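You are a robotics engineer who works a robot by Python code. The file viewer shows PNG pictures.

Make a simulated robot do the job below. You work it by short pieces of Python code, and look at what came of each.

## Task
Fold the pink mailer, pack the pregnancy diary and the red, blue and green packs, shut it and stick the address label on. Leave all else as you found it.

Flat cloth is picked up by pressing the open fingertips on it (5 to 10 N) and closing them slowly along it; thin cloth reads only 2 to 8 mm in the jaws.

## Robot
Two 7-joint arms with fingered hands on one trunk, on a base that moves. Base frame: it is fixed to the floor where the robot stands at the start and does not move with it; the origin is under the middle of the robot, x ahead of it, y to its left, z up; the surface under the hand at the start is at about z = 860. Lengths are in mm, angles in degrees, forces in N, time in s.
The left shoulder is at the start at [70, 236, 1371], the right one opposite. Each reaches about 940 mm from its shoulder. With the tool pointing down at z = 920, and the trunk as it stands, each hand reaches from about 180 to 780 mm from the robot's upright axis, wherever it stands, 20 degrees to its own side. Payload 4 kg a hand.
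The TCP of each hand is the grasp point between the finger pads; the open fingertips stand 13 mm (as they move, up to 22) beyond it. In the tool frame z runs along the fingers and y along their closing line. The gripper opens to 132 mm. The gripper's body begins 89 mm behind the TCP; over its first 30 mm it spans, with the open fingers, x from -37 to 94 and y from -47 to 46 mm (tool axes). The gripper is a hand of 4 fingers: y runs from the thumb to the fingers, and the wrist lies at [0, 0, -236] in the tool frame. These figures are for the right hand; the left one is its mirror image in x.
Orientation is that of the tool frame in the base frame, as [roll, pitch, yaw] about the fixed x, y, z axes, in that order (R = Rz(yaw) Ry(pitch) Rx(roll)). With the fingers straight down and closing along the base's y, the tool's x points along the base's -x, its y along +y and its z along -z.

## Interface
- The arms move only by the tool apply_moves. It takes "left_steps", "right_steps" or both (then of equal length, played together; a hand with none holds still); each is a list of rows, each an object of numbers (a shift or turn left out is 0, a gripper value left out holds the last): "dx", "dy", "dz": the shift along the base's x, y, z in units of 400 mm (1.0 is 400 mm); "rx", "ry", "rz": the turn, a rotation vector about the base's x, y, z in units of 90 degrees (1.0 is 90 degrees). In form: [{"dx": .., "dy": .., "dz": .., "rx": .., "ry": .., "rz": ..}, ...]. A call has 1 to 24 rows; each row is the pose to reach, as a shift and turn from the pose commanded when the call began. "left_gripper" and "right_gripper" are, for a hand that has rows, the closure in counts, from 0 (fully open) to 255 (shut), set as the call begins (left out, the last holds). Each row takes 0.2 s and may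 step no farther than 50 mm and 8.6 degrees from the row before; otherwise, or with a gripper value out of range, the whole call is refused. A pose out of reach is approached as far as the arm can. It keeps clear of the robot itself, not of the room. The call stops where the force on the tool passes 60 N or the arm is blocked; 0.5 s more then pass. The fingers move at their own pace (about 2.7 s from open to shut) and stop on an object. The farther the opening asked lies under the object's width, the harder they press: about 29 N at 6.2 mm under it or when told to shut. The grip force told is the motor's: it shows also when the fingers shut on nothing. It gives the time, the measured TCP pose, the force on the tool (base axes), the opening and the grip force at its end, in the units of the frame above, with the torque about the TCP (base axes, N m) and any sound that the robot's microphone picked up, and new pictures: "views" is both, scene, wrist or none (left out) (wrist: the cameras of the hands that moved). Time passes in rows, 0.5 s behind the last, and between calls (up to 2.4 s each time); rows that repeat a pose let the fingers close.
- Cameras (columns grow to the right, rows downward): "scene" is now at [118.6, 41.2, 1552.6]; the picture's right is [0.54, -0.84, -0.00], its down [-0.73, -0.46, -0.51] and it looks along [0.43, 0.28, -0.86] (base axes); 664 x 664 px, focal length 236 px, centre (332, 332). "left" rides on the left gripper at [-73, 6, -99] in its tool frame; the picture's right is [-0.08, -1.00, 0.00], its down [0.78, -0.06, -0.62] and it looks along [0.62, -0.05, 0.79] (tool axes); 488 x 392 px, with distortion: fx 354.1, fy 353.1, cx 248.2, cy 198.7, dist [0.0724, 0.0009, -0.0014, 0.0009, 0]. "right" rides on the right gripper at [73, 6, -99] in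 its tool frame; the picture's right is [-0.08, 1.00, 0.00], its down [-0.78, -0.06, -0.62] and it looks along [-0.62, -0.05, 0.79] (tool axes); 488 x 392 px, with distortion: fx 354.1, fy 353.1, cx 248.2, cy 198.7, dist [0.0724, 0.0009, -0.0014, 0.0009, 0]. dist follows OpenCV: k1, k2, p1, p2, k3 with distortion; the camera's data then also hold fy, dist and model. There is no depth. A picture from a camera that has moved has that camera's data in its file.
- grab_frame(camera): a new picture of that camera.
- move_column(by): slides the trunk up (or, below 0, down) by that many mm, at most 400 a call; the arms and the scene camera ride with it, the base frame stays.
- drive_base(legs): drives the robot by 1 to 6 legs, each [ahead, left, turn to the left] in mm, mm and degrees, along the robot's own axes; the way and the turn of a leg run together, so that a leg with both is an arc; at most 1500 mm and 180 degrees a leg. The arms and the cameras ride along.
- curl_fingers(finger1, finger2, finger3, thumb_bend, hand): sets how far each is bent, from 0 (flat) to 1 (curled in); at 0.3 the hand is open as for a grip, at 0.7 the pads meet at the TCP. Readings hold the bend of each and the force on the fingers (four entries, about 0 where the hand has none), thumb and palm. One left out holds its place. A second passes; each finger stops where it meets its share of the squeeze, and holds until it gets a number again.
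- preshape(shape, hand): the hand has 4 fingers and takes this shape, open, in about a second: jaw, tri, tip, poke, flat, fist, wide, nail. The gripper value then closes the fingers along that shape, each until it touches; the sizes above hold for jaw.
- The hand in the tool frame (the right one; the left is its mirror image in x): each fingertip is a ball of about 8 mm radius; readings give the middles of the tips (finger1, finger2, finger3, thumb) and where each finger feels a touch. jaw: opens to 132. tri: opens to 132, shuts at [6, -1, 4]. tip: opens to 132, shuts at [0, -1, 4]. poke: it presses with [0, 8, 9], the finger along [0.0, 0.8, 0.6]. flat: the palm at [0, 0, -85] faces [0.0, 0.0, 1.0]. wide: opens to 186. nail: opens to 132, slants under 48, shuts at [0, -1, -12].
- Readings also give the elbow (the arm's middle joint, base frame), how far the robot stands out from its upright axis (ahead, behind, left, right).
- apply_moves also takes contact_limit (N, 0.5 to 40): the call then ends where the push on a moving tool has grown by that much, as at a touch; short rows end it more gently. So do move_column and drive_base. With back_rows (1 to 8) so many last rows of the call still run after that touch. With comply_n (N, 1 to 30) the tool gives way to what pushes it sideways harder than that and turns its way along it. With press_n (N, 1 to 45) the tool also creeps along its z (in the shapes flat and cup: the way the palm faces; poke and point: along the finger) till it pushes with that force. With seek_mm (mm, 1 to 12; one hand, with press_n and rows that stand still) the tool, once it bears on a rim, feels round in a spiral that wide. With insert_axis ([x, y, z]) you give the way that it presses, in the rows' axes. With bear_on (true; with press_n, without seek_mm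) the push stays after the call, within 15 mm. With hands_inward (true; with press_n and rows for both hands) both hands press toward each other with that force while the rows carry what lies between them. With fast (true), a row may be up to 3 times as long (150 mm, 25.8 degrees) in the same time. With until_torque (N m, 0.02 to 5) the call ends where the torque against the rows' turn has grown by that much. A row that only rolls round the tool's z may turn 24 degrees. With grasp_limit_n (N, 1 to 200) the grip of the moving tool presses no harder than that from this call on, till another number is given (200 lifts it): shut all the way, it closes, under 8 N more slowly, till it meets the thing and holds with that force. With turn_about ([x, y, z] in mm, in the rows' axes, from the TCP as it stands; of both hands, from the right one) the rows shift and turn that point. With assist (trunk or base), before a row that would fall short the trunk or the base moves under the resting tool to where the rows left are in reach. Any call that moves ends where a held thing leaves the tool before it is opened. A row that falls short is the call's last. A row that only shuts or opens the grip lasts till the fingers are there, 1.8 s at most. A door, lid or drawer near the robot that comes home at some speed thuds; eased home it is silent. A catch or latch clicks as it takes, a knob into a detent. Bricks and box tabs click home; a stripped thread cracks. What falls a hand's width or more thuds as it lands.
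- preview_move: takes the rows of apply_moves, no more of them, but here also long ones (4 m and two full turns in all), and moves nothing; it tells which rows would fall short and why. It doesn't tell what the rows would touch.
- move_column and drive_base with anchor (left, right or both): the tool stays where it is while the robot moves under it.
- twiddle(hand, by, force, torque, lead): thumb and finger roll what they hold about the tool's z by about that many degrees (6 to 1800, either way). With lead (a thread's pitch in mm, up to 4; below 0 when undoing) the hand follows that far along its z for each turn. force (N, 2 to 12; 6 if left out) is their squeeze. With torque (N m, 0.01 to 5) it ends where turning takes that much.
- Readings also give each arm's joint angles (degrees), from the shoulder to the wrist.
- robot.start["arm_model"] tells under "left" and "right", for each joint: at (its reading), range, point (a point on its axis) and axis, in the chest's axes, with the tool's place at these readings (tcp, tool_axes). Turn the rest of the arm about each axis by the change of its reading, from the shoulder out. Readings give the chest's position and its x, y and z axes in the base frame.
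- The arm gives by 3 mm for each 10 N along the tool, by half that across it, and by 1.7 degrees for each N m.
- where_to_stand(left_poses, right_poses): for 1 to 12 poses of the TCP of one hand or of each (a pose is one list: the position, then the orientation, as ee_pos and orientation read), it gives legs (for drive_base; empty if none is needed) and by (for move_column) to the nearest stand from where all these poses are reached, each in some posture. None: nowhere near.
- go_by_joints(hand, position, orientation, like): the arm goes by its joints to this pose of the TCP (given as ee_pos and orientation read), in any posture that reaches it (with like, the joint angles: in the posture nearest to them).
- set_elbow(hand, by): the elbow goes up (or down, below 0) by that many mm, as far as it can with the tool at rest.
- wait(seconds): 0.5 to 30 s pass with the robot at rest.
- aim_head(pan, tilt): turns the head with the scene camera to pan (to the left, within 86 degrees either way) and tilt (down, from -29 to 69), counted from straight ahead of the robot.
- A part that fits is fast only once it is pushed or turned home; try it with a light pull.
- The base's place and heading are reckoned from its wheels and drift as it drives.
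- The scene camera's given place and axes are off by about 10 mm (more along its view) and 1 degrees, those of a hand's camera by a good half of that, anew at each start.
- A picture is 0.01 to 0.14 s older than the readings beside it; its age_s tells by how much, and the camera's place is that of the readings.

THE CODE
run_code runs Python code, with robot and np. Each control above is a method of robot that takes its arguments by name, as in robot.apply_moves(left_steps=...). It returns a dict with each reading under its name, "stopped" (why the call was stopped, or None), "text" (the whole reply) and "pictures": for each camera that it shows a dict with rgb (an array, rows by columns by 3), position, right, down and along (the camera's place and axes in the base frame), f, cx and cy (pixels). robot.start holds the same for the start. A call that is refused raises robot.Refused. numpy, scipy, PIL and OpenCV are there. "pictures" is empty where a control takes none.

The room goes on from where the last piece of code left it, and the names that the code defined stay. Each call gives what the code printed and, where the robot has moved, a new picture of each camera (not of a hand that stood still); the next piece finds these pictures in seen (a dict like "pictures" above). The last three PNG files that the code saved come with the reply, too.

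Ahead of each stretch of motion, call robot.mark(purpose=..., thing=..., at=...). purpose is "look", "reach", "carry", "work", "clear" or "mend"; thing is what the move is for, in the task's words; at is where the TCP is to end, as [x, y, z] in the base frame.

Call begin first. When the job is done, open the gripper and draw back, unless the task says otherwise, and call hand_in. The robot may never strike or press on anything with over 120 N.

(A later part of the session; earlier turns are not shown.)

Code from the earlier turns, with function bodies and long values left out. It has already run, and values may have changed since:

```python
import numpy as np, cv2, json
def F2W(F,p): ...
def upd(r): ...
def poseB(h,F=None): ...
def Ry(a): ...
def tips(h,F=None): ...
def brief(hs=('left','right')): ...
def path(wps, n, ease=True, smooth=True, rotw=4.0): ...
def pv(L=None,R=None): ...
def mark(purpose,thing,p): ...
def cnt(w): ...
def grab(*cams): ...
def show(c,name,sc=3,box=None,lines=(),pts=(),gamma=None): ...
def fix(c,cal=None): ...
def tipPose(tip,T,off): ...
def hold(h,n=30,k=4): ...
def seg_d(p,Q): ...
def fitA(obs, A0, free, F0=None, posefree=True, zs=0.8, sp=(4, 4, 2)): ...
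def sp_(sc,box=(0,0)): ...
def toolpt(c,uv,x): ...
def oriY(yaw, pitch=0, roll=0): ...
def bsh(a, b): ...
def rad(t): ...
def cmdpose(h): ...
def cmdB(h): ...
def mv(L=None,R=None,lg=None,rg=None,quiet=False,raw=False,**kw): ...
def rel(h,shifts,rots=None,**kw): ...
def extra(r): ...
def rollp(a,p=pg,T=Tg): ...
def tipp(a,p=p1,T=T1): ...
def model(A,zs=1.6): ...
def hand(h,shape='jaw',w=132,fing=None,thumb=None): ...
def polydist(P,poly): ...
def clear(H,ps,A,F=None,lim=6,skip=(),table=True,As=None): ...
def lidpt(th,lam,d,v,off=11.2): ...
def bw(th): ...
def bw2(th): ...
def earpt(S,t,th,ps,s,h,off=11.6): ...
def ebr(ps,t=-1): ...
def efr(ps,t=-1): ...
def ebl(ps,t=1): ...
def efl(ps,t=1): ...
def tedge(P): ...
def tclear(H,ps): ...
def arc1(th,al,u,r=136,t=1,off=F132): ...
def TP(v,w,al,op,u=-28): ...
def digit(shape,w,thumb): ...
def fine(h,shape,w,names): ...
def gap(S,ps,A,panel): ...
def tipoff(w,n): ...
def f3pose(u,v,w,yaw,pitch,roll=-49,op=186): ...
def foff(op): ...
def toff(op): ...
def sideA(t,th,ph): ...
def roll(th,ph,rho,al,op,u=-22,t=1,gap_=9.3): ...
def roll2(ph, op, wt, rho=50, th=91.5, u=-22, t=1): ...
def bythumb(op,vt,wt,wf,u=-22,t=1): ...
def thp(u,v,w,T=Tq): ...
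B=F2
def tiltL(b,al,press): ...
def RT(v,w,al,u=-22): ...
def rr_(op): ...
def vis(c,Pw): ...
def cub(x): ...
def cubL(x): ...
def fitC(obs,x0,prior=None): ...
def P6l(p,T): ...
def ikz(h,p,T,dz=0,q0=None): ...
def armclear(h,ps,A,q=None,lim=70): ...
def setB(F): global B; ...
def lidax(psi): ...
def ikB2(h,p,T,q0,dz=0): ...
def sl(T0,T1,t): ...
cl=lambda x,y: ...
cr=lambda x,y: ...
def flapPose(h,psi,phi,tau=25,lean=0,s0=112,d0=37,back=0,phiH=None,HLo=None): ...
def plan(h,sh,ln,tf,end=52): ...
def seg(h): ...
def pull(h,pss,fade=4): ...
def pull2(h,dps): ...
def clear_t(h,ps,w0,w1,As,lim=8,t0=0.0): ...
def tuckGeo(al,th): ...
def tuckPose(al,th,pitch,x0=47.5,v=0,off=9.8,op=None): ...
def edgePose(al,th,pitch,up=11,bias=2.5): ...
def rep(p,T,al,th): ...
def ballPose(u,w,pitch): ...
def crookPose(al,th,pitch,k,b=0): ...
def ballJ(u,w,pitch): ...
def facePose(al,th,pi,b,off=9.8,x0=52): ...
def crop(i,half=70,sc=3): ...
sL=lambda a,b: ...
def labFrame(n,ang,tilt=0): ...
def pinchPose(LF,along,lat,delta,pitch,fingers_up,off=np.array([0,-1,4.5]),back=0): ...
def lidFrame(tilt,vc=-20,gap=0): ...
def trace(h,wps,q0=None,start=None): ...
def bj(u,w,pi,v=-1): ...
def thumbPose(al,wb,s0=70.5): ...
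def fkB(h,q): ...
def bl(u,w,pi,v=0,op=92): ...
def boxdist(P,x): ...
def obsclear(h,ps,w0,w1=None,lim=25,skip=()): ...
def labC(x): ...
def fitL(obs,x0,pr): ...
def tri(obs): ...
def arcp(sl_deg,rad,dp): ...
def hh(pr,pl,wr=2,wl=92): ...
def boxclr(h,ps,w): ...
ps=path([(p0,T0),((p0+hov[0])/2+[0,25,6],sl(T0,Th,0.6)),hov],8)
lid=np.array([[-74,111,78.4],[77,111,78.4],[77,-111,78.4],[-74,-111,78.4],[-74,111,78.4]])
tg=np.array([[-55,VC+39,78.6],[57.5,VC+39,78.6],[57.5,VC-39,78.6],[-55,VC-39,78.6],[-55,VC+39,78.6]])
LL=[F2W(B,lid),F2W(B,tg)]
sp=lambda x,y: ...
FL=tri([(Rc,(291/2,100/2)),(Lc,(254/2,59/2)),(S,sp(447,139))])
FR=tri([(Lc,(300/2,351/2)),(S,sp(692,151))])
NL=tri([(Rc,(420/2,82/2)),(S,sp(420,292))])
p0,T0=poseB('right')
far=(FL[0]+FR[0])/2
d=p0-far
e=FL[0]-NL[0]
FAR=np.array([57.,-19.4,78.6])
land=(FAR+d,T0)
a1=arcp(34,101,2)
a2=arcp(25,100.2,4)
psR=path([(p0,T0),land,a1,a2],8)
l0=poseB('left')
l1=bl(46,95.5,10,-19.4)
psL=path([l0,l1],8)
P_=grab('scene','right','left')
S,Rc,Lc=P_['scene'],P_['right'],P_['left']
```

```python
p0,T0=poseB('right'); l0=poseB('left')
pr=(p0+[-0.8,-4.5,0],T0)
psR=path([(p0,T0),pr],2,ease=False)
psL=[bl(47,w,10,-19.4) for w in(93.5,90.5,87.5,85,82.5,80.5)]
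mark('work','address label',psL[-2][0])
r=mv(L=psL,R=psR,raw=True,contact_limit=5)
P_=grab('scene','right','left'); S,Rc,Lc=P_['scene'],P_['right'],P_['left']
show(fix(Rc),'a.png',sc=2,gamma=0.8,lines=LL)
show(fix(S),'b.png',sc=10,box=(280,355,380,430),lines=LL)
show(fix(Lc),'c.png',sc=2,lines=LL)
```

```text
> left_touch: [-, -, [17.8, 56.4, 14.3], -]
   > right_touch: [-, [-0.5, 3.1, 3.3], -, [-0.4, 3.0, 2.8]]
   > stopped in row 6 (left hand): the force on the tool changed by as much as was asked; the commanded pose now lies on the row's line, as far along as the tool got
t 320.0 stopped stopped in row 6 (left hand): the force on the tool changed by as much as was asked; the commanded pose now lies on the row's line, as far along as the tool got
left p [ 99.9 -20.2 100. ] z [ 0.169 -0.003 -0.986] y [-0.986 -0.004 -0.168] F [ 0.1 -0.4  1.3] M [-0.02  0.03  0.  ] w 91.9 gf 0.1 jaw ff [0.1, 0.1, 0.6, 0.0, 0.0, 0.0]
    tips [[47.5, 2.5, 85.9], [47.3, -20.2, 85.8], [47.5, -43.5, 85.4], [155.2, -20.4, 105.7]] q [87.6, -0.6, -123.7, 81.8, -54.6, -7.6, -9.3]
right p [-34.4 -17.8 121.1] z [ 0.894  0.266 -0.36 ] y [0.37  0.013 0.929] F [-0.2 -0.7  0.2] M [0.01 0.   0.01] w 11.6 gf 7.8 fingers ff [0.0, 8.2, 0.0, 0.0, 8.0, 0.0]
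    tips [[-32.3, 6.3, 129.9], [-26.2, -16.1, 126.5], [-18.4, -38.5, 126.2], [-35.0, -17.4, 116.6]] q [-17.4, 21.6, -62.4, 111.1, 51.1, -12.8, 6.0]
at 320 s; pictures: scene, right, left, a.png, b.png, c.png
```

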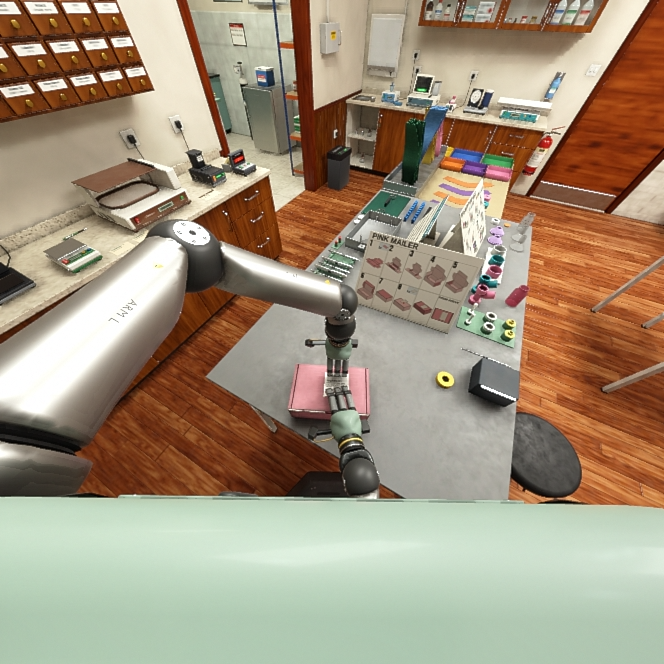

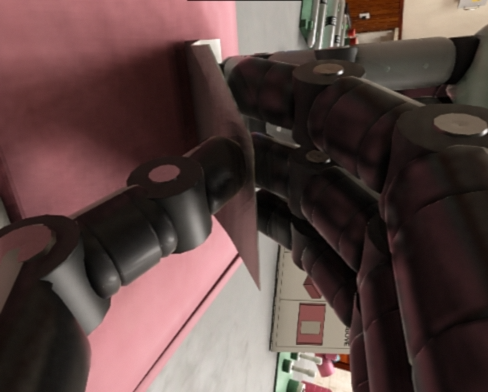

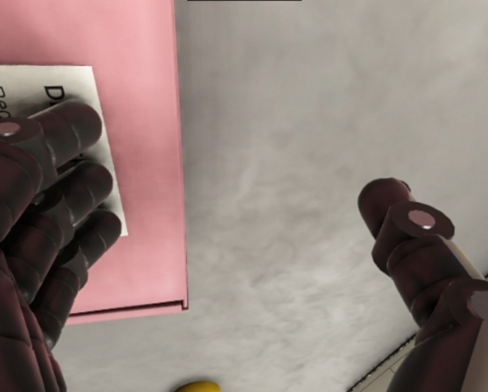

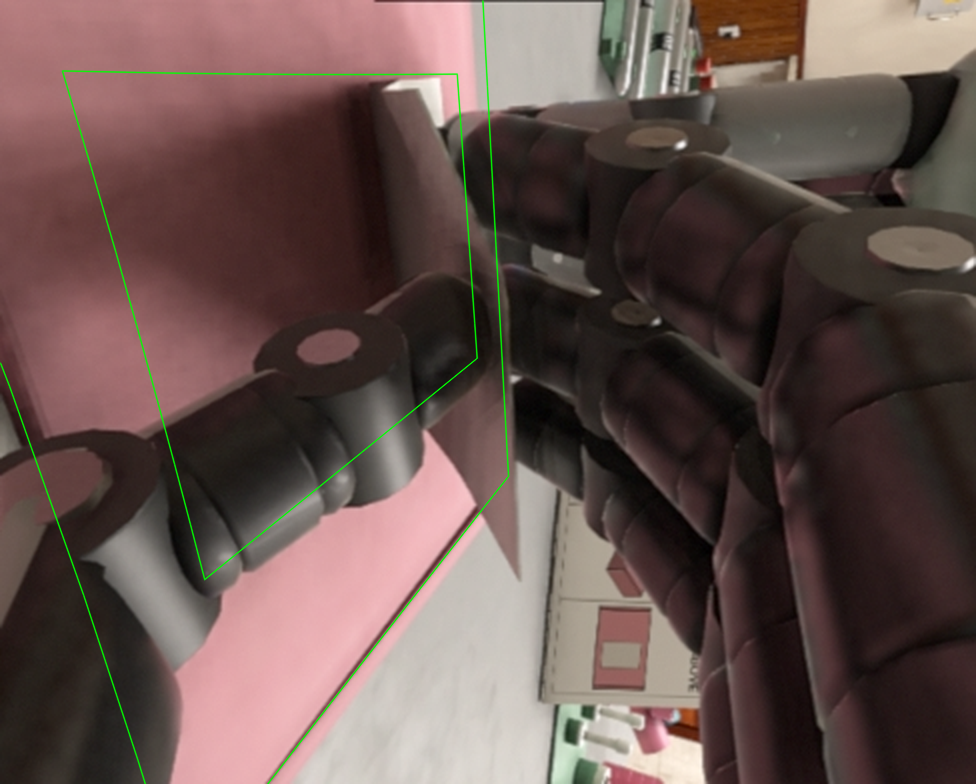

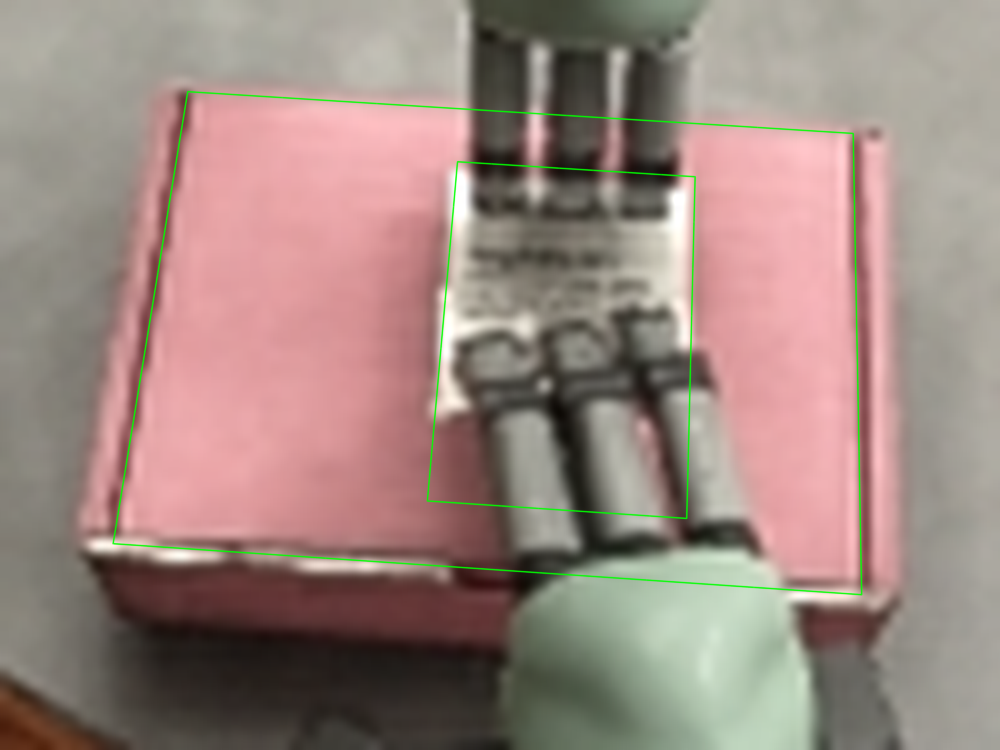

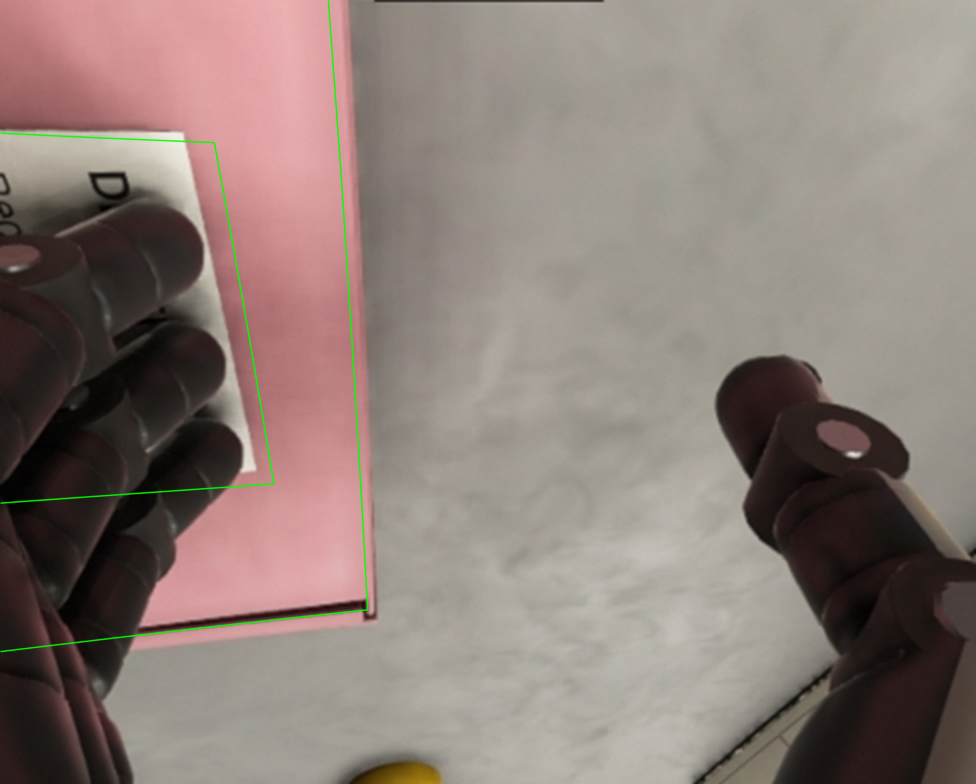

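```python
l0=poseB('left')
mark('work','address label',l0[0])
r=upd(robot.apply_moves(left_steps=[dict(dx=0.,dy=0.,dz=0.)]*3,press_n=6,bear_on=True)); extra(r); brief(['left'])
p0,T0=poseB('right')
wps=[(p0,T0),(p0+[-2,0,2],T0),(p0+[-22,-2,7],Ry(3)@T0),(p0+[-42,-3,14],Ry(9)@T0)]
ps=[wps[1]]+path(wps[1:],5,ease=False)
boxclr('right',ps,18)
```

```text
> left_mean force: [-0.16, -0.02, 4.06]
   > left_touch: [-, [-0.2, 56.5, 14.6], [21.5, 57.8, 14.2], -]
   > right_mean force: [1.36, 0.35, -1.03]
   > right_touch: [-, [0.2, 2.4, 3.4], -, [-2.0, 2.7, 3.1]]
t 321.0 stopped None
left p [ 99.6 -19.3  98.8] z [ 0.163 -0.003 -0.987] y [-0.987 -0.006 -0.163] F [0.2 2.  6.1] M [-0.08  0.34 -0.1 ] w 91.3 gf 0.0 jaw ff [0.2, 0.4, 4.3, 0.0, 0.0, 0.0]
    tips [[47.1, 3.4, 85.0], [47.0, -19.3, 84.9], [45.7, -43.1, 85.0], [155.0, -19.4, 104.2]] q [87.5, -0.6, -123.7, 81.2, -54.6, -7.1, -9.7]
[-36.  -17.7 122.9] thm 7.5
[-45.  -18.7 124.9] thm 11.5
[-53.4 -19.5 127.2] thm 15.3
[-61.4 -20.  129.6] thd 20.3
[-68.9 -20.5 132.1] thd 25.0
[-76.  -20.7 134.9] thtip 29.3
at 321 s; pictures: scene
```

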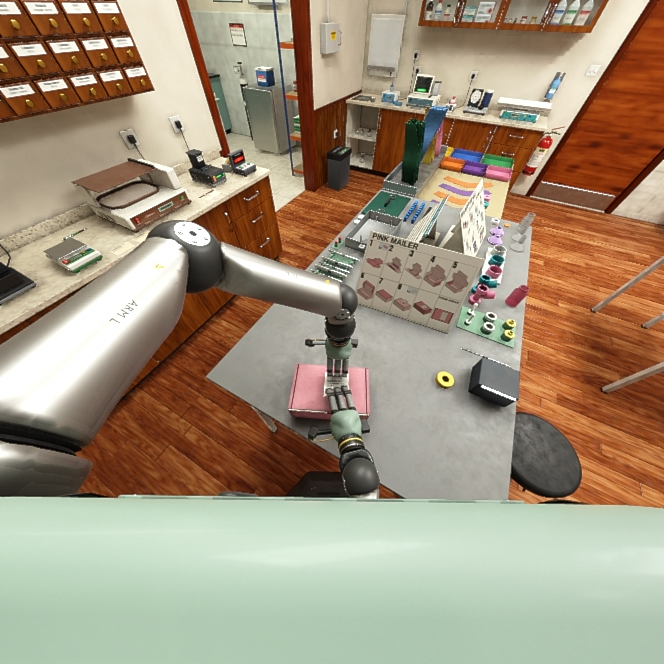

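```python
p0,T0=poseB('right')
wps=[(p0+[1.5,0,0.5],T0),(p0+[-16,-1,5],Ry(3)@T0),(p0+[-40,-3,14],Ry(10)@T0)]
ps=[wps[0]]+path(wps,5,ease=False)
mark('clear','address label',ps[-1][0])
r=mv(R=ps,rg=cnt(22),raw=True,contact_limit=3); brief(['left'])
P_=grab('scene','right','left'); S,Rc,Lc=P_['scene'],P_['right'],P_['left']
show(fix(Rc),'a.png',sc=2,gamma=0.8,lines=LL)
show(fix(S),'b.png',sc=10,box=(280,355,380,430),lines=LL)
show(fix(Lc),'c.png',sc=2,lines=LL)
```

```text
> left_touch: [[-24.1, 57.3, 14.2], [0.5, 57.0, 13.5], [21.8, 54.3, 14.2], -]
   > right_touch: [-, -, -, [0.2, -17.0, 0.8]]
   > stopped in row 3 (right hand): the force on the tool changed by as much as was asked; the commanded pose now lies on the row's line, as far along as the tool got
t 322.4 stopped stopped in row 3 (right hand): the force on the tool changed by as much as was asked; the commanded pose now lies on the row's line, as far along as the tool got
right p [-38.6 -17.6 121.4] z [ 0.886  0.261 -0.383] y [0.393 0.015 0.92 ] F [-0.3 -0.3  0.6] M [0.   0.   0.01] w 27.0 gf 0.1 jaw ff [0.0, 0.0, 0.1, 0.0, 1.0, 0.0]
    tips [[-31.9, 5.9, 139.9], [-27.2, -16.1, 136.5], [-20.2, -37.8, 135.0], [-46.1, -16.8, 97.3]] q [-18.0, 21.6, -62.3, 112.6, 51.3, -14.5, 5.0]
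t 322.4 stopped stopped in row 3 (right hand): the force on the tool changed by as much as was asked; the commanded pose now lies on the row's line, as far along as the tool got
left p [ 99.5 -18.8  98.5] z [ 0.165 -0.003 -0.986] y [-0.986 -0.006 -0.165] F [0.1 0.7 4.7] M [ 0.02  0.25 -0.06] w 90.6 gf 0.0 jaw ff [1.1, 1.3, 1.9, 0.0, 0.0, 0.1]
    tips [[47.0, 3.9, 84.6], [46.9, -18.8, 84.5], [48.1, -42.5, 85.4], [155.1, -18.2, 103.6]] q [87.4, -0.6, -123.7, 81.2, -54.6, -7.2, -9.7]
at 322 s; pictures: scene, right, a.png, b.png, c.png
```

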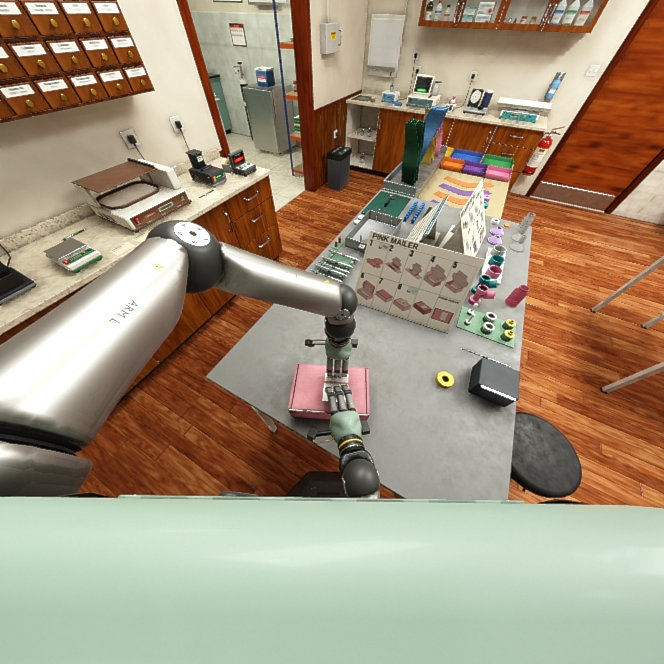

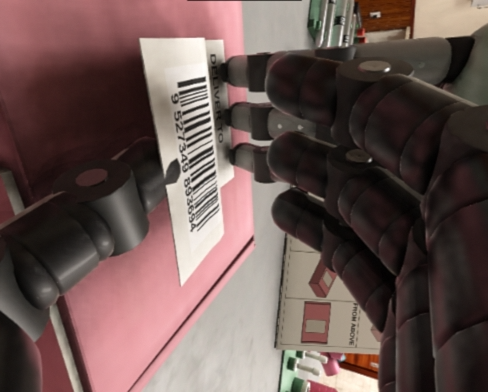

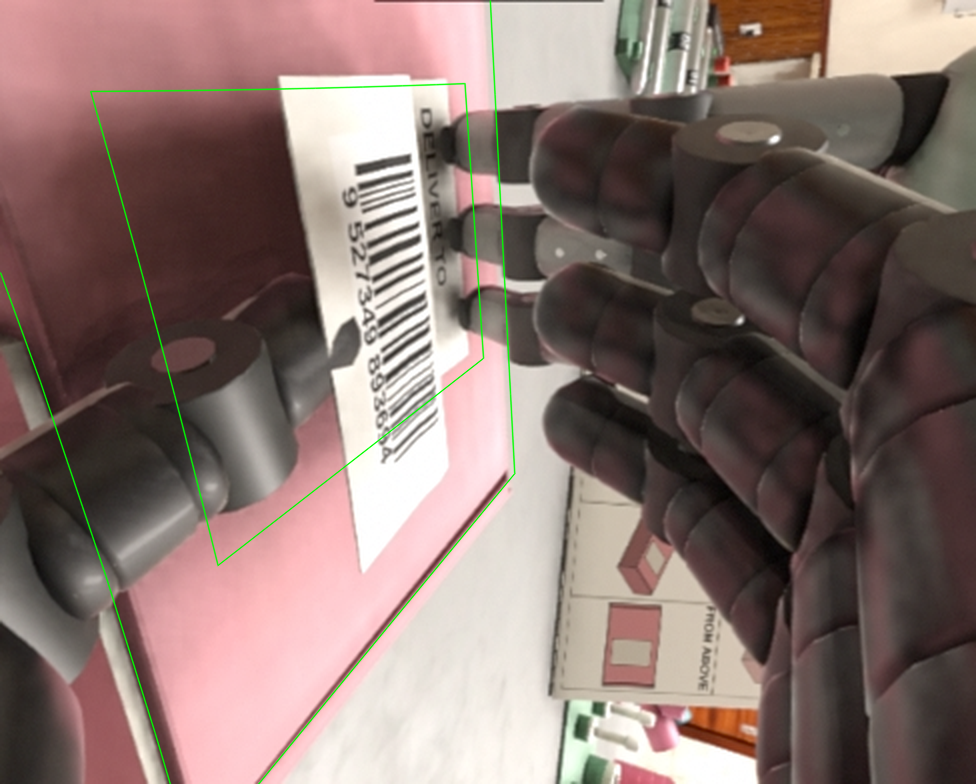

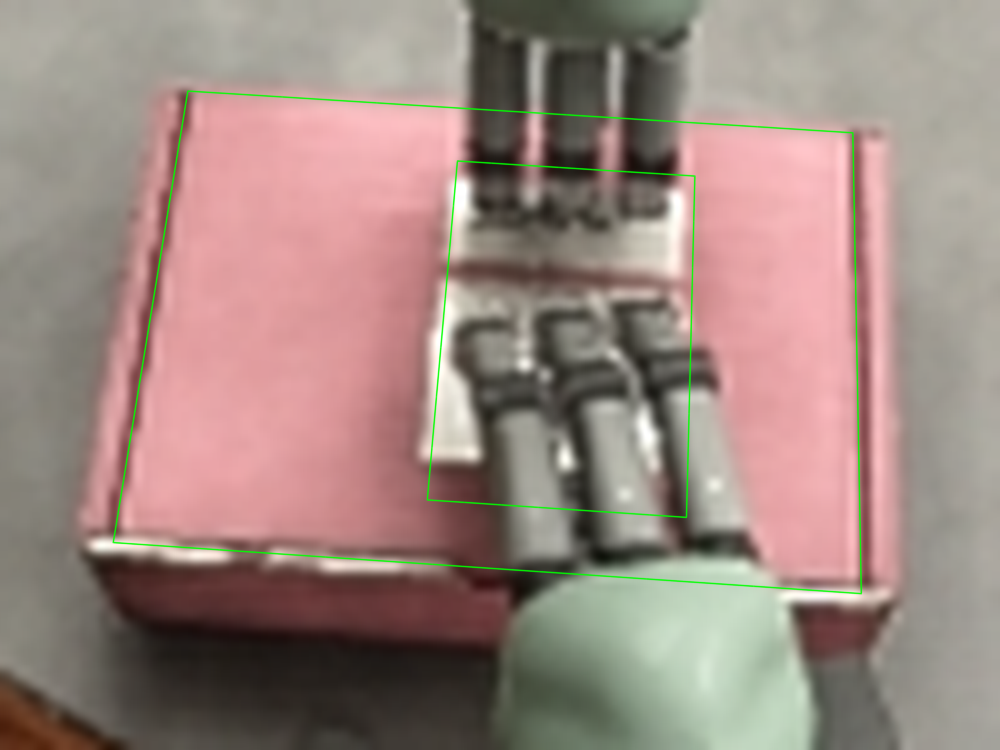

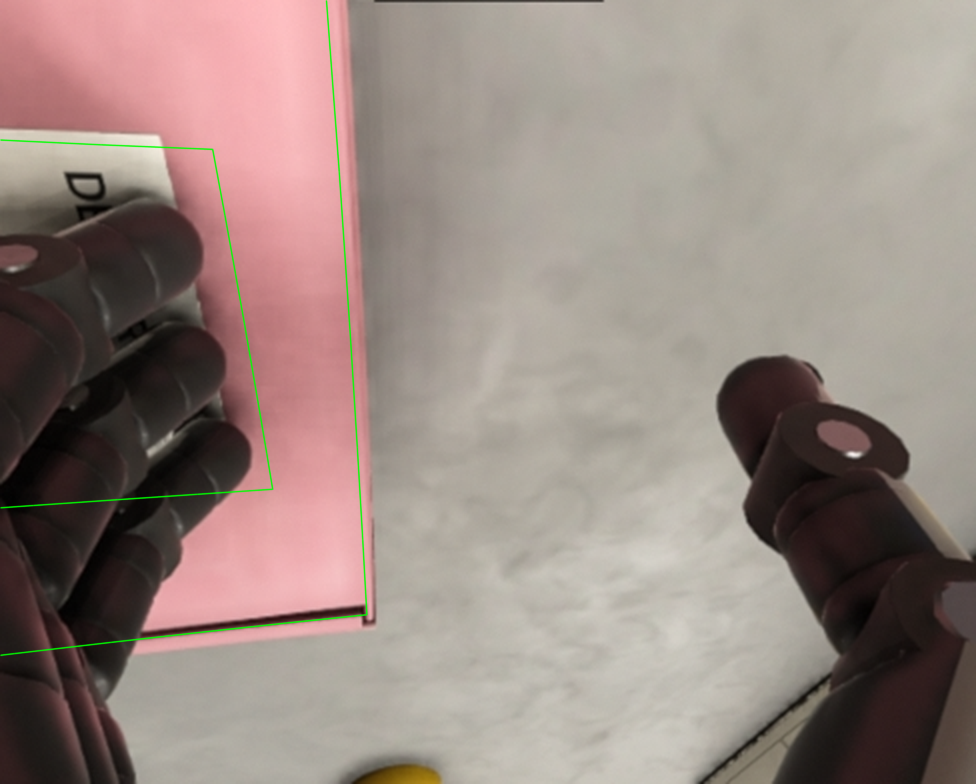

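```python
print('NL',tri([(Rc,(279/2,75/2)),(S,sp(420,461))]))
print('ridgeL',tri([(Rc,(410/2,74/2)),(S,sp(440,283))]))
print('ridgeR',tri([(Rc,(447/2,470/2)),(S,sp(688,300))]))
print('FL',tri([(Rc,(446/2,80/2)),(Lc,(160/2,136/2)),(S,sp(452,178))]))
print('FR',tri([(Rc,(467/2,354/2)),(S,sp(686,193))]))
show(fix(Rc),'a.png',sc=4.5,box=(110,20,270,300),gamma=1.0)
show(fix(S),'b.png',sc=22,box=(316,366,358,408))
print(r['text'])
```

```text
NL (array([-54.2981551 ,  19.77228732, 109.77453254]), array([ 0. , -0. ,  0.2,  0. ]))
ridgeL (array([ 9.32953533, 20.7352548 , 90.42648927]), array([-0. ,  0. , -0.1, -0. ]))
ridgeR (array([ -0.31841113, -64.94611361,  96.04670575]), array([ 0.3, -0.7,  2.6,  2.3]))
FL (array([49.84463896, 20.10209395, 77.13508602]), array([-0. , -0.3,  0.1,  0.2, -0. ,  0.6]))
FR (array([ 52.6898597 , -56.34327687,  75.53656651]), array([-0. ,  0. , -0.1, -0. ]))
t: 322.4
left_ee_pos: [370.9, 389.1, 959.5]
left_orientation: [-170.5, -0.2, -51.5]
left_ft_force: [-0.3, 0.6, 4.7]
left_still pressing with: 6
left_moment: [-0.14, 0.21, -0.06]
left_grip_width: 90.6
left_grip_force: 0.0
left_shape: jaw
left_bend: [0.42, 0.42, 0.43, 0.42]
left_finger forces: [1.1, 1.3, 1.9, 0.0, 0.0, 0.1]
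left_fingertips: [[-23.0, 53.9, 5.0], [-0.3, 54.2, 5.1], [23.4, 53.0, 4.5], [-0.3, -55.7, 4.1]]
left_touch: [[-24.1, 57.3, 14.2], [0.5, 57.0, 13.5], [21.8, 54.3, 14.2], -]
left_joint angles: [87.4, -0.6, -123.7, 81.2, -54.6, -7.2, -9.7]
left_elbow: [139.4, 491.6, 1426.2]
right_ee_pos: [261.6, 304.6, 982.4]
right_orientation: [112.6, -5.1, 142.5]
right_ft_force: [-0.1, -0.4, 0.6]
right_moment: [0.0, 0.0, 0.01]
right_grip_width: 27.0
right_grip_force: 0.1
right_shape: jaw
right_bend: [0.63, 0.63, 0.63, 0.6]
right_finger forces: [0.0, 0.0, 0.1, 0.0, 1.0, 0.0]
right_fingertips: [[22.7, 20.0, 5.1], [0.0, 18.4, 4.8], [-22.8, 19.4, 5.9], [0.5, -25.1, 2.8]]
right_touch: [-, -, -, [0.2, -17.0, 0.8]]
right_joint angles: [-18.0, 21.6, -62.3, 112.6, 51.3, -14.5, 5.0]
right_elbow: [169.7, -201.8, 1140.6]
right joints allow a turn about the tool's z of: [180.0, -190.0]
trunk travel left (down, up): [-939.0, 1.0]
robot x, y, heading: [-38.9, 60.6, 41.3]
stands out: [595.0, 288.0, 304.0, 411.0]
chest position: [-37.3, 63.4, 1459.6]
chest axes: [[0.7508, 0.6605, -0.0019], [-0.6605, 0.7508, 0.0005], [0.0018, 0.0009, 1.0]]
head pan, tilt: [0.1, 55.1]
stopped in row 3 (right hand): the force on the tool changed by as much as was asked; the commanded pose now lies on the row's line, as far along as the tool got
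at 322 s; pictures: a.png, b.png
```

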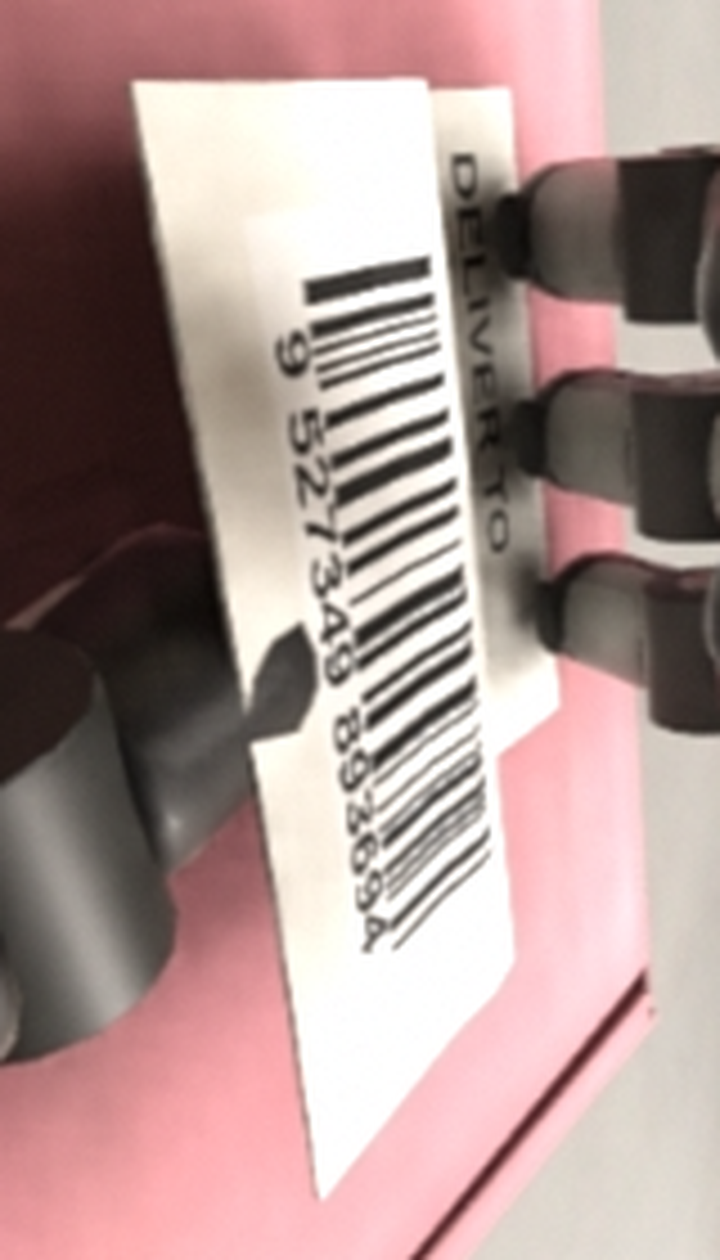

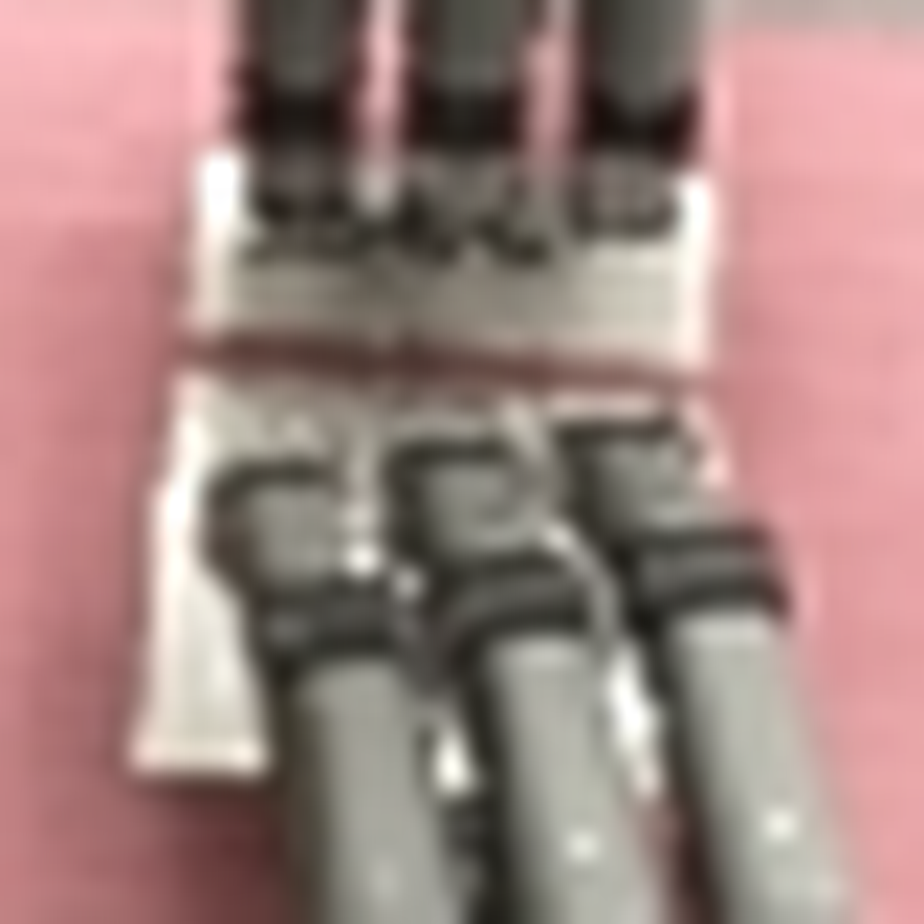

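```python
pr=poseB('right')
for u in (47,36,33,30,27):
    for pi in (10,4): print(u,pi,hh(pr,bl(u,86,pi,-18),wr=27),hh(pr,bl(u,94,pi,-18),wr=27))
boxclr('right',[pr],27); boxclr('right',[pr],33)
print(cmdB('left')[0],poseB('left')[0],cmdB('right')[0],pr[0])
```

```text
47 10 (38, np.str_('f3tip'), np.str_('f3p')) (38, np.str_('f3tip'), np.str_('f3p'))
47 4 (43, np.str_('f3tip'), np.str_('f3p')) (43, np.str_('f3tip'), np.str_('f3m'))
36 10 (27, np.str_('f3tip'), np.str_('f3p')) (27, np.str_('f3tip'), np.str_('f3p'))
36 4 (32, np.str_('f3tip'), np.str_('f3p')) (32, np.str_('f3tip'), np.str_('f3m'))
33 10 (24, np.str_('f3tip'), np.str_('f3p')) (24, np.str_('f3tip'), np.str_('f3p'))
33 4 (29, np.str_('f3tip'), np.str_('f3p')) (29, np.str_('f3tip'), np.str_('f3m'))
30 10 (21, np.str_('f3tip'), np.str_('f3p')) (21, np.str_('f3tip'), np.str_('f3p'))
30 4 (26, np.str_('f3tip'), np.str_('f3p')) (26, np.str_('f3tip'), np.str_('f3m'))
27 10 (18, np.str_('f3tip'), np.str_('f3p')) (18, np.str_('f3tip'), np.str_('f3p'))
27 4 (23, np.str_('f3tip'), np.str_('f3p')) (23, np.str_('f3tip'), np.str_('f3m'))
[-38.6 -17.6 121.4] thm 5.3
[-38.6 -17.6 121.4] thm 3.6
[ 99.61019944 -18.92654917  96.74071934] [ 99.5001368  -18.79300462  98.5       ] [-38.6495819  -17.61180954 121.4       ] [-38.6495819  -17.61180954 121.4       ]
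at 322 s; pictures: none, as the robot has not moved
```

```python
l0=poseB('left')
ps=[bl(46,92.5,10,-18.5),bl(38,94.5,10,-18.3),bl(32,92,10,-18)]
mark('mend','address label',bl(32,85,10,-18)[0])
r=mv(L=ps,raw=True); brief(['right'])
P_=grab('scene','right','left'); S,Rc,Lc=P_['scene'],P_['right'],P_['left']
show(fix(Rc),'a.png',sc=2,gamma=0.8,lines=LL)
show(fix(S),'b.png',sc=10,box=(280,355,380,430),lines=LL)
show(fix(Lc),'c.png',sc=2,lines=LL)
```

```text
> right_touch: [-, -, -, [0.0, -12.5, 2.4]]
t 323.5 stopped None
left p [ 84.9 -18.1 106. ] z [ 0.179  0.005 -0.984] y [-0.984  0.003 -0.179] F [ 0.6  0.1 -0.2] M [0.01 0.02 0.03] w 91.1 gf 0.0 jaw ff [0.0, 0.0, 0.0, 0.1, 0.0, 0.1]
    tips [[32.8, 5.1, 91.6], [32.5, -17.6, 91.3], [32.2, -41.4, 91.5], [140.4, -17.9, 111.9]] q [88.3, 0.3, -123.1, 86.0, -55.7, -9.8, -7.0]
t 323.5 stopped None
right p [-38.3 -17.4 121.6] z [ 0.886  0.261 -0.383] y [0.393 0.015 0.92 ] F [ 0.8 -0.3  0.1] M [-0.01  0.06  0.02] w 21.9 gf 0.1 jaw ff [0.0, 0.1, 0.0, 0.0, 0.8, 0.1]
    tips [[-32.2, 5.6, 138.9], [-26.8, -15.8, 136.7], [-21.5, -37.6, 135.6], [-42.8, -16.5, 102.5]] q [-18.0, 21.5, -62.3, 112.6, 51.3, -14.6, 5.0]
at 323 s; pictures: scene, right, left, a.png, b.png, c.png
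```

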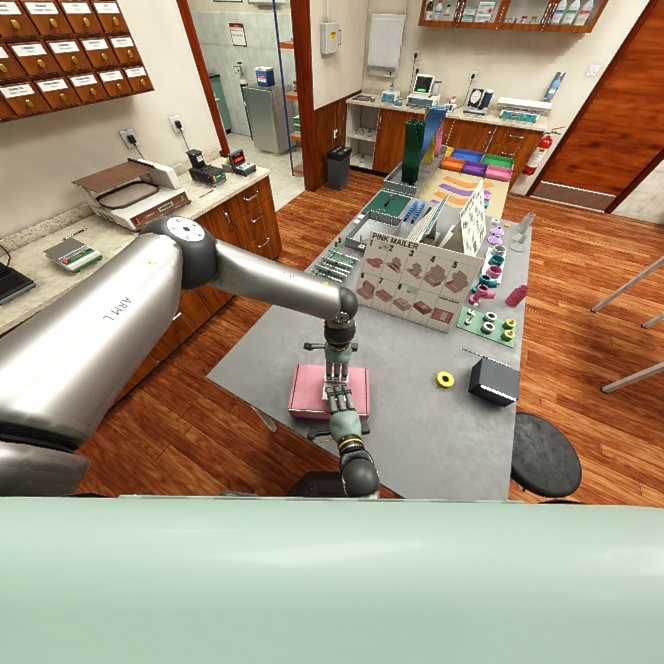

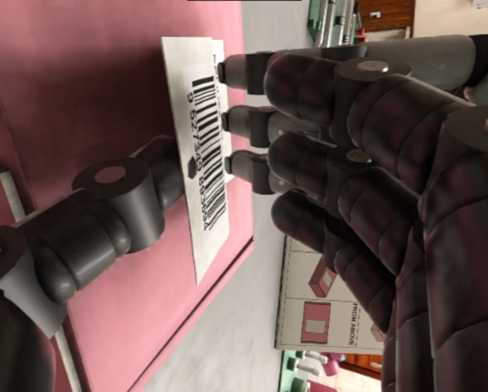

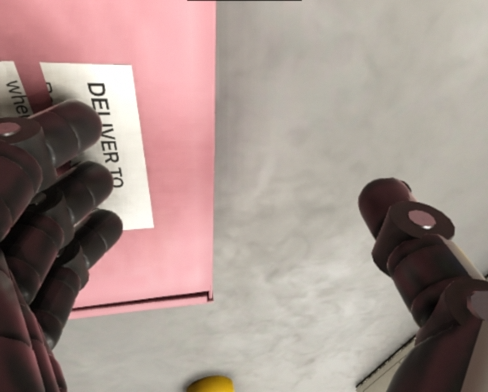

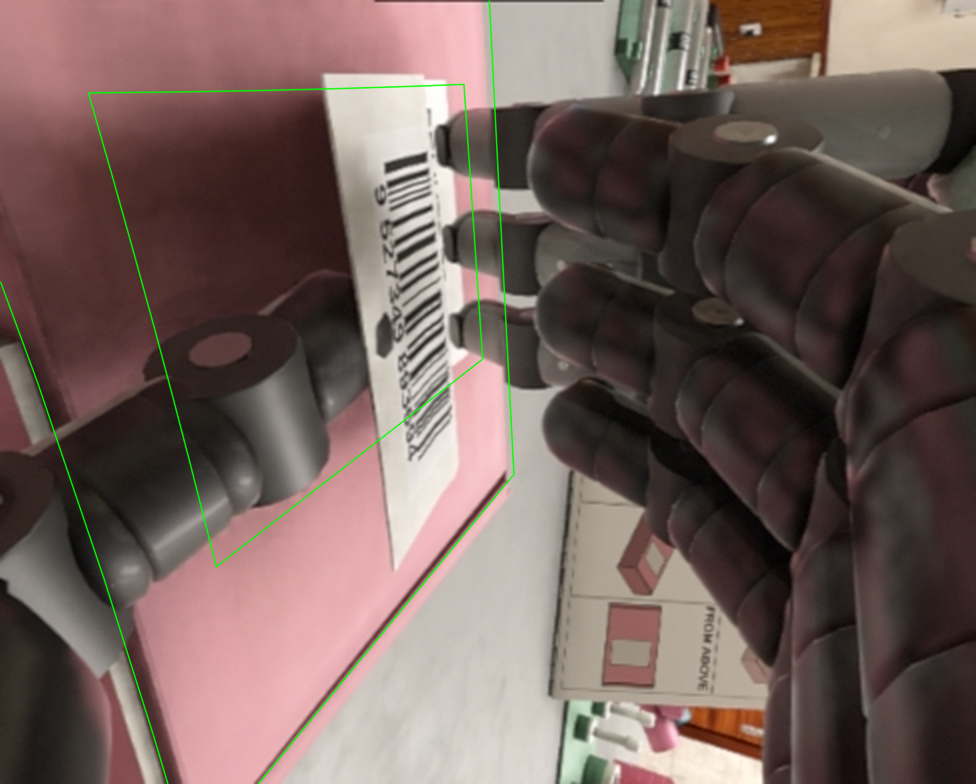

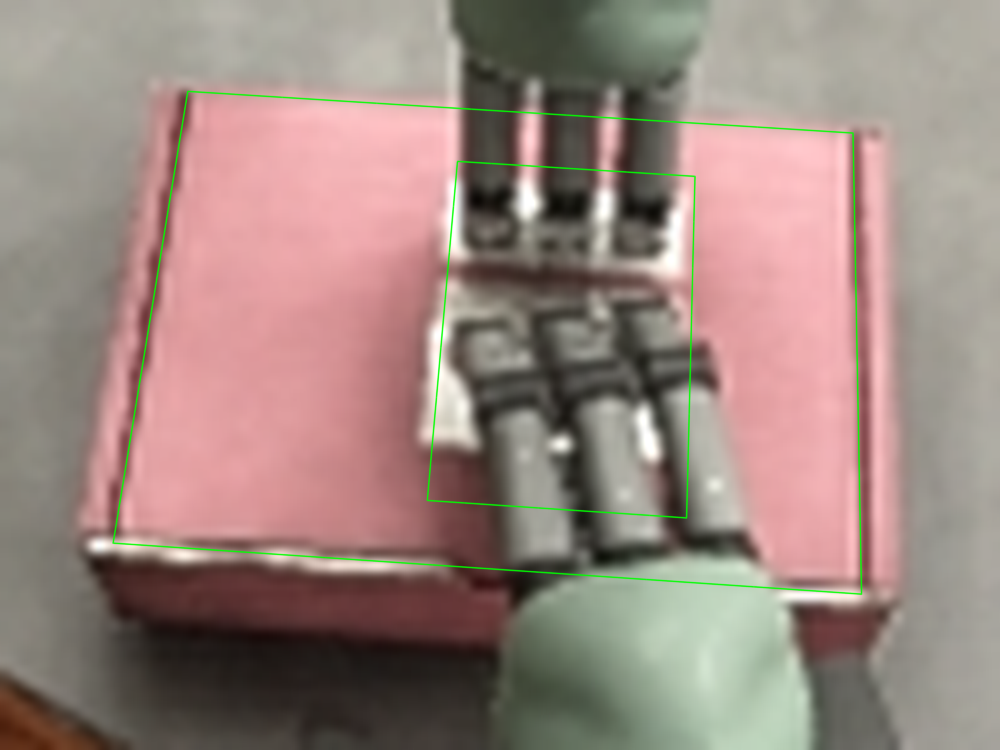

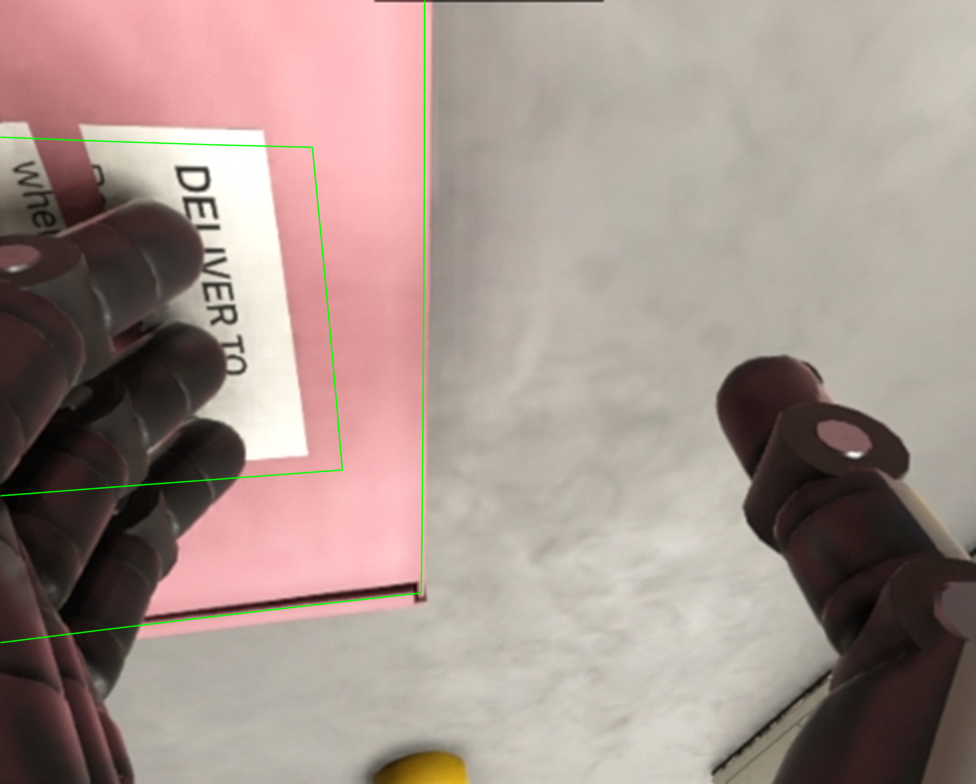

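```python
l0=poseB('left')
ps=[bl(33,87.5,10,-18)]+[bl(33,85,10,-18)]*3
mark('work','address label',ps[-1][0])
r=mv(L=ps,raw=True,press_n=10,bear_on=True); brief(['right'])
P_=grab('scene','right','left'); S,Rc,Lc=P_['scene'],P_['right'],P_['left']
show(fix(Rc),'a.png',sc=2,gamma=0.8,lines=LL)
show(fix(Lc),'c.png',sc=2,lines=LL)
p0,T0=poseB('right')
th0=tips('right')[3]; offt=T0.T@(th0-p0); print(th0,offt)
def thp(du,dw,dp,dv=0): return tipPose(th0+[du,dv,dw],Ry(dp)@T0,offt)
wps=[(p0,T0),thp(-9,-1,8),thp(-18,-1,17),thp(-34,2,26)]
ps=path(wps,7,ease=False)
boxclr('right',ps,24); print([hh(q,poseB('left'),wr=24)[0] for q in ps]); pv(R=ps)
```

```text
> left_mean force: [-0.37, 0.02, 9.1]
   > left_touch: [[-23.4, 57.1, 13.8], [-1.2, 56.7, 13.8], [20.9, 57.1, 14.7], -]
   > right_mean force: [0.22, -0.7, -0.13]
   > right_touch: [-, -, -, [-0.4, -12.2, 3.2]]
t 324.7 stopped None
left p [ 85.7 -19.2  96.8] z [ 0.165 -0.005 -0.986] y [-0.986  0.001 -0.165] F [0.7 0.9 9.2] M [ 0.12  0.48 -0.01] w 91.3 gf 0.0 jaw ff [4.6, 4.2, 0.3, 0.0, 0.0, 0.0]
    tips [[33.4, 3.9, 82.9], [33.1, -18.8, 82.8], [32.8, -42.6, 83.3], [141.3, -18.9, 101.9]] q [87.1, 0.1, -123.4, 83.8, -54.8, -8.9, -8.6]
t 324.7 stopped None
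right p [-38.5 -17.2 121.6] z [ 0.887  0.261 -0.381] y [0.391 0.015 0.92 ] F [ 0.5 -0.9 -0.3] M [ 0.01  0.03 -0.01] w 22.3 gf 0.0 jaw ff [0.0, 0.0, 0.1, 0.1, 1.0, 0.1]
    tips [[-32.4, 5.7, 139.0], [-27.0, -15.7, 136.7], [-21.6, -37.4, 135.6], [-43.4, -16.3, 101.3]] q [-18.0, 21.5, -62.3, 112.5, 51.3, -14.6, 5.0]
[-43.41890286 -16.31384812 101.29788975] [  0.3 -20.6   3.6]
[-41.5 -17.2 120.6] thm 7.6
[-44.3 -17.2 119.8] thm 8.6
[-46.7 -17.2 119.1] thm 10.0
[-49.  -17.2 118.4] thtip 10.6
[-52.4 -17.2 118.3] thtip 11.2
[-57.6 -17.2 118.6] thtip 12.3
[-64.1 -17.2 119.4] thtip 14.2
[27, 29, 31, 32, 35, 40, 45]
every row is in reach
right fingertips at the last pose, as now bent (base frame): [[238.0, 315.0, 995.0], [255.0, 300.0, 990.0], [272.0, 285.0, 986.0], [231.0, 280.0, 965.0]]
at 325 s; pictures: scene, left, a.png, c.png
```

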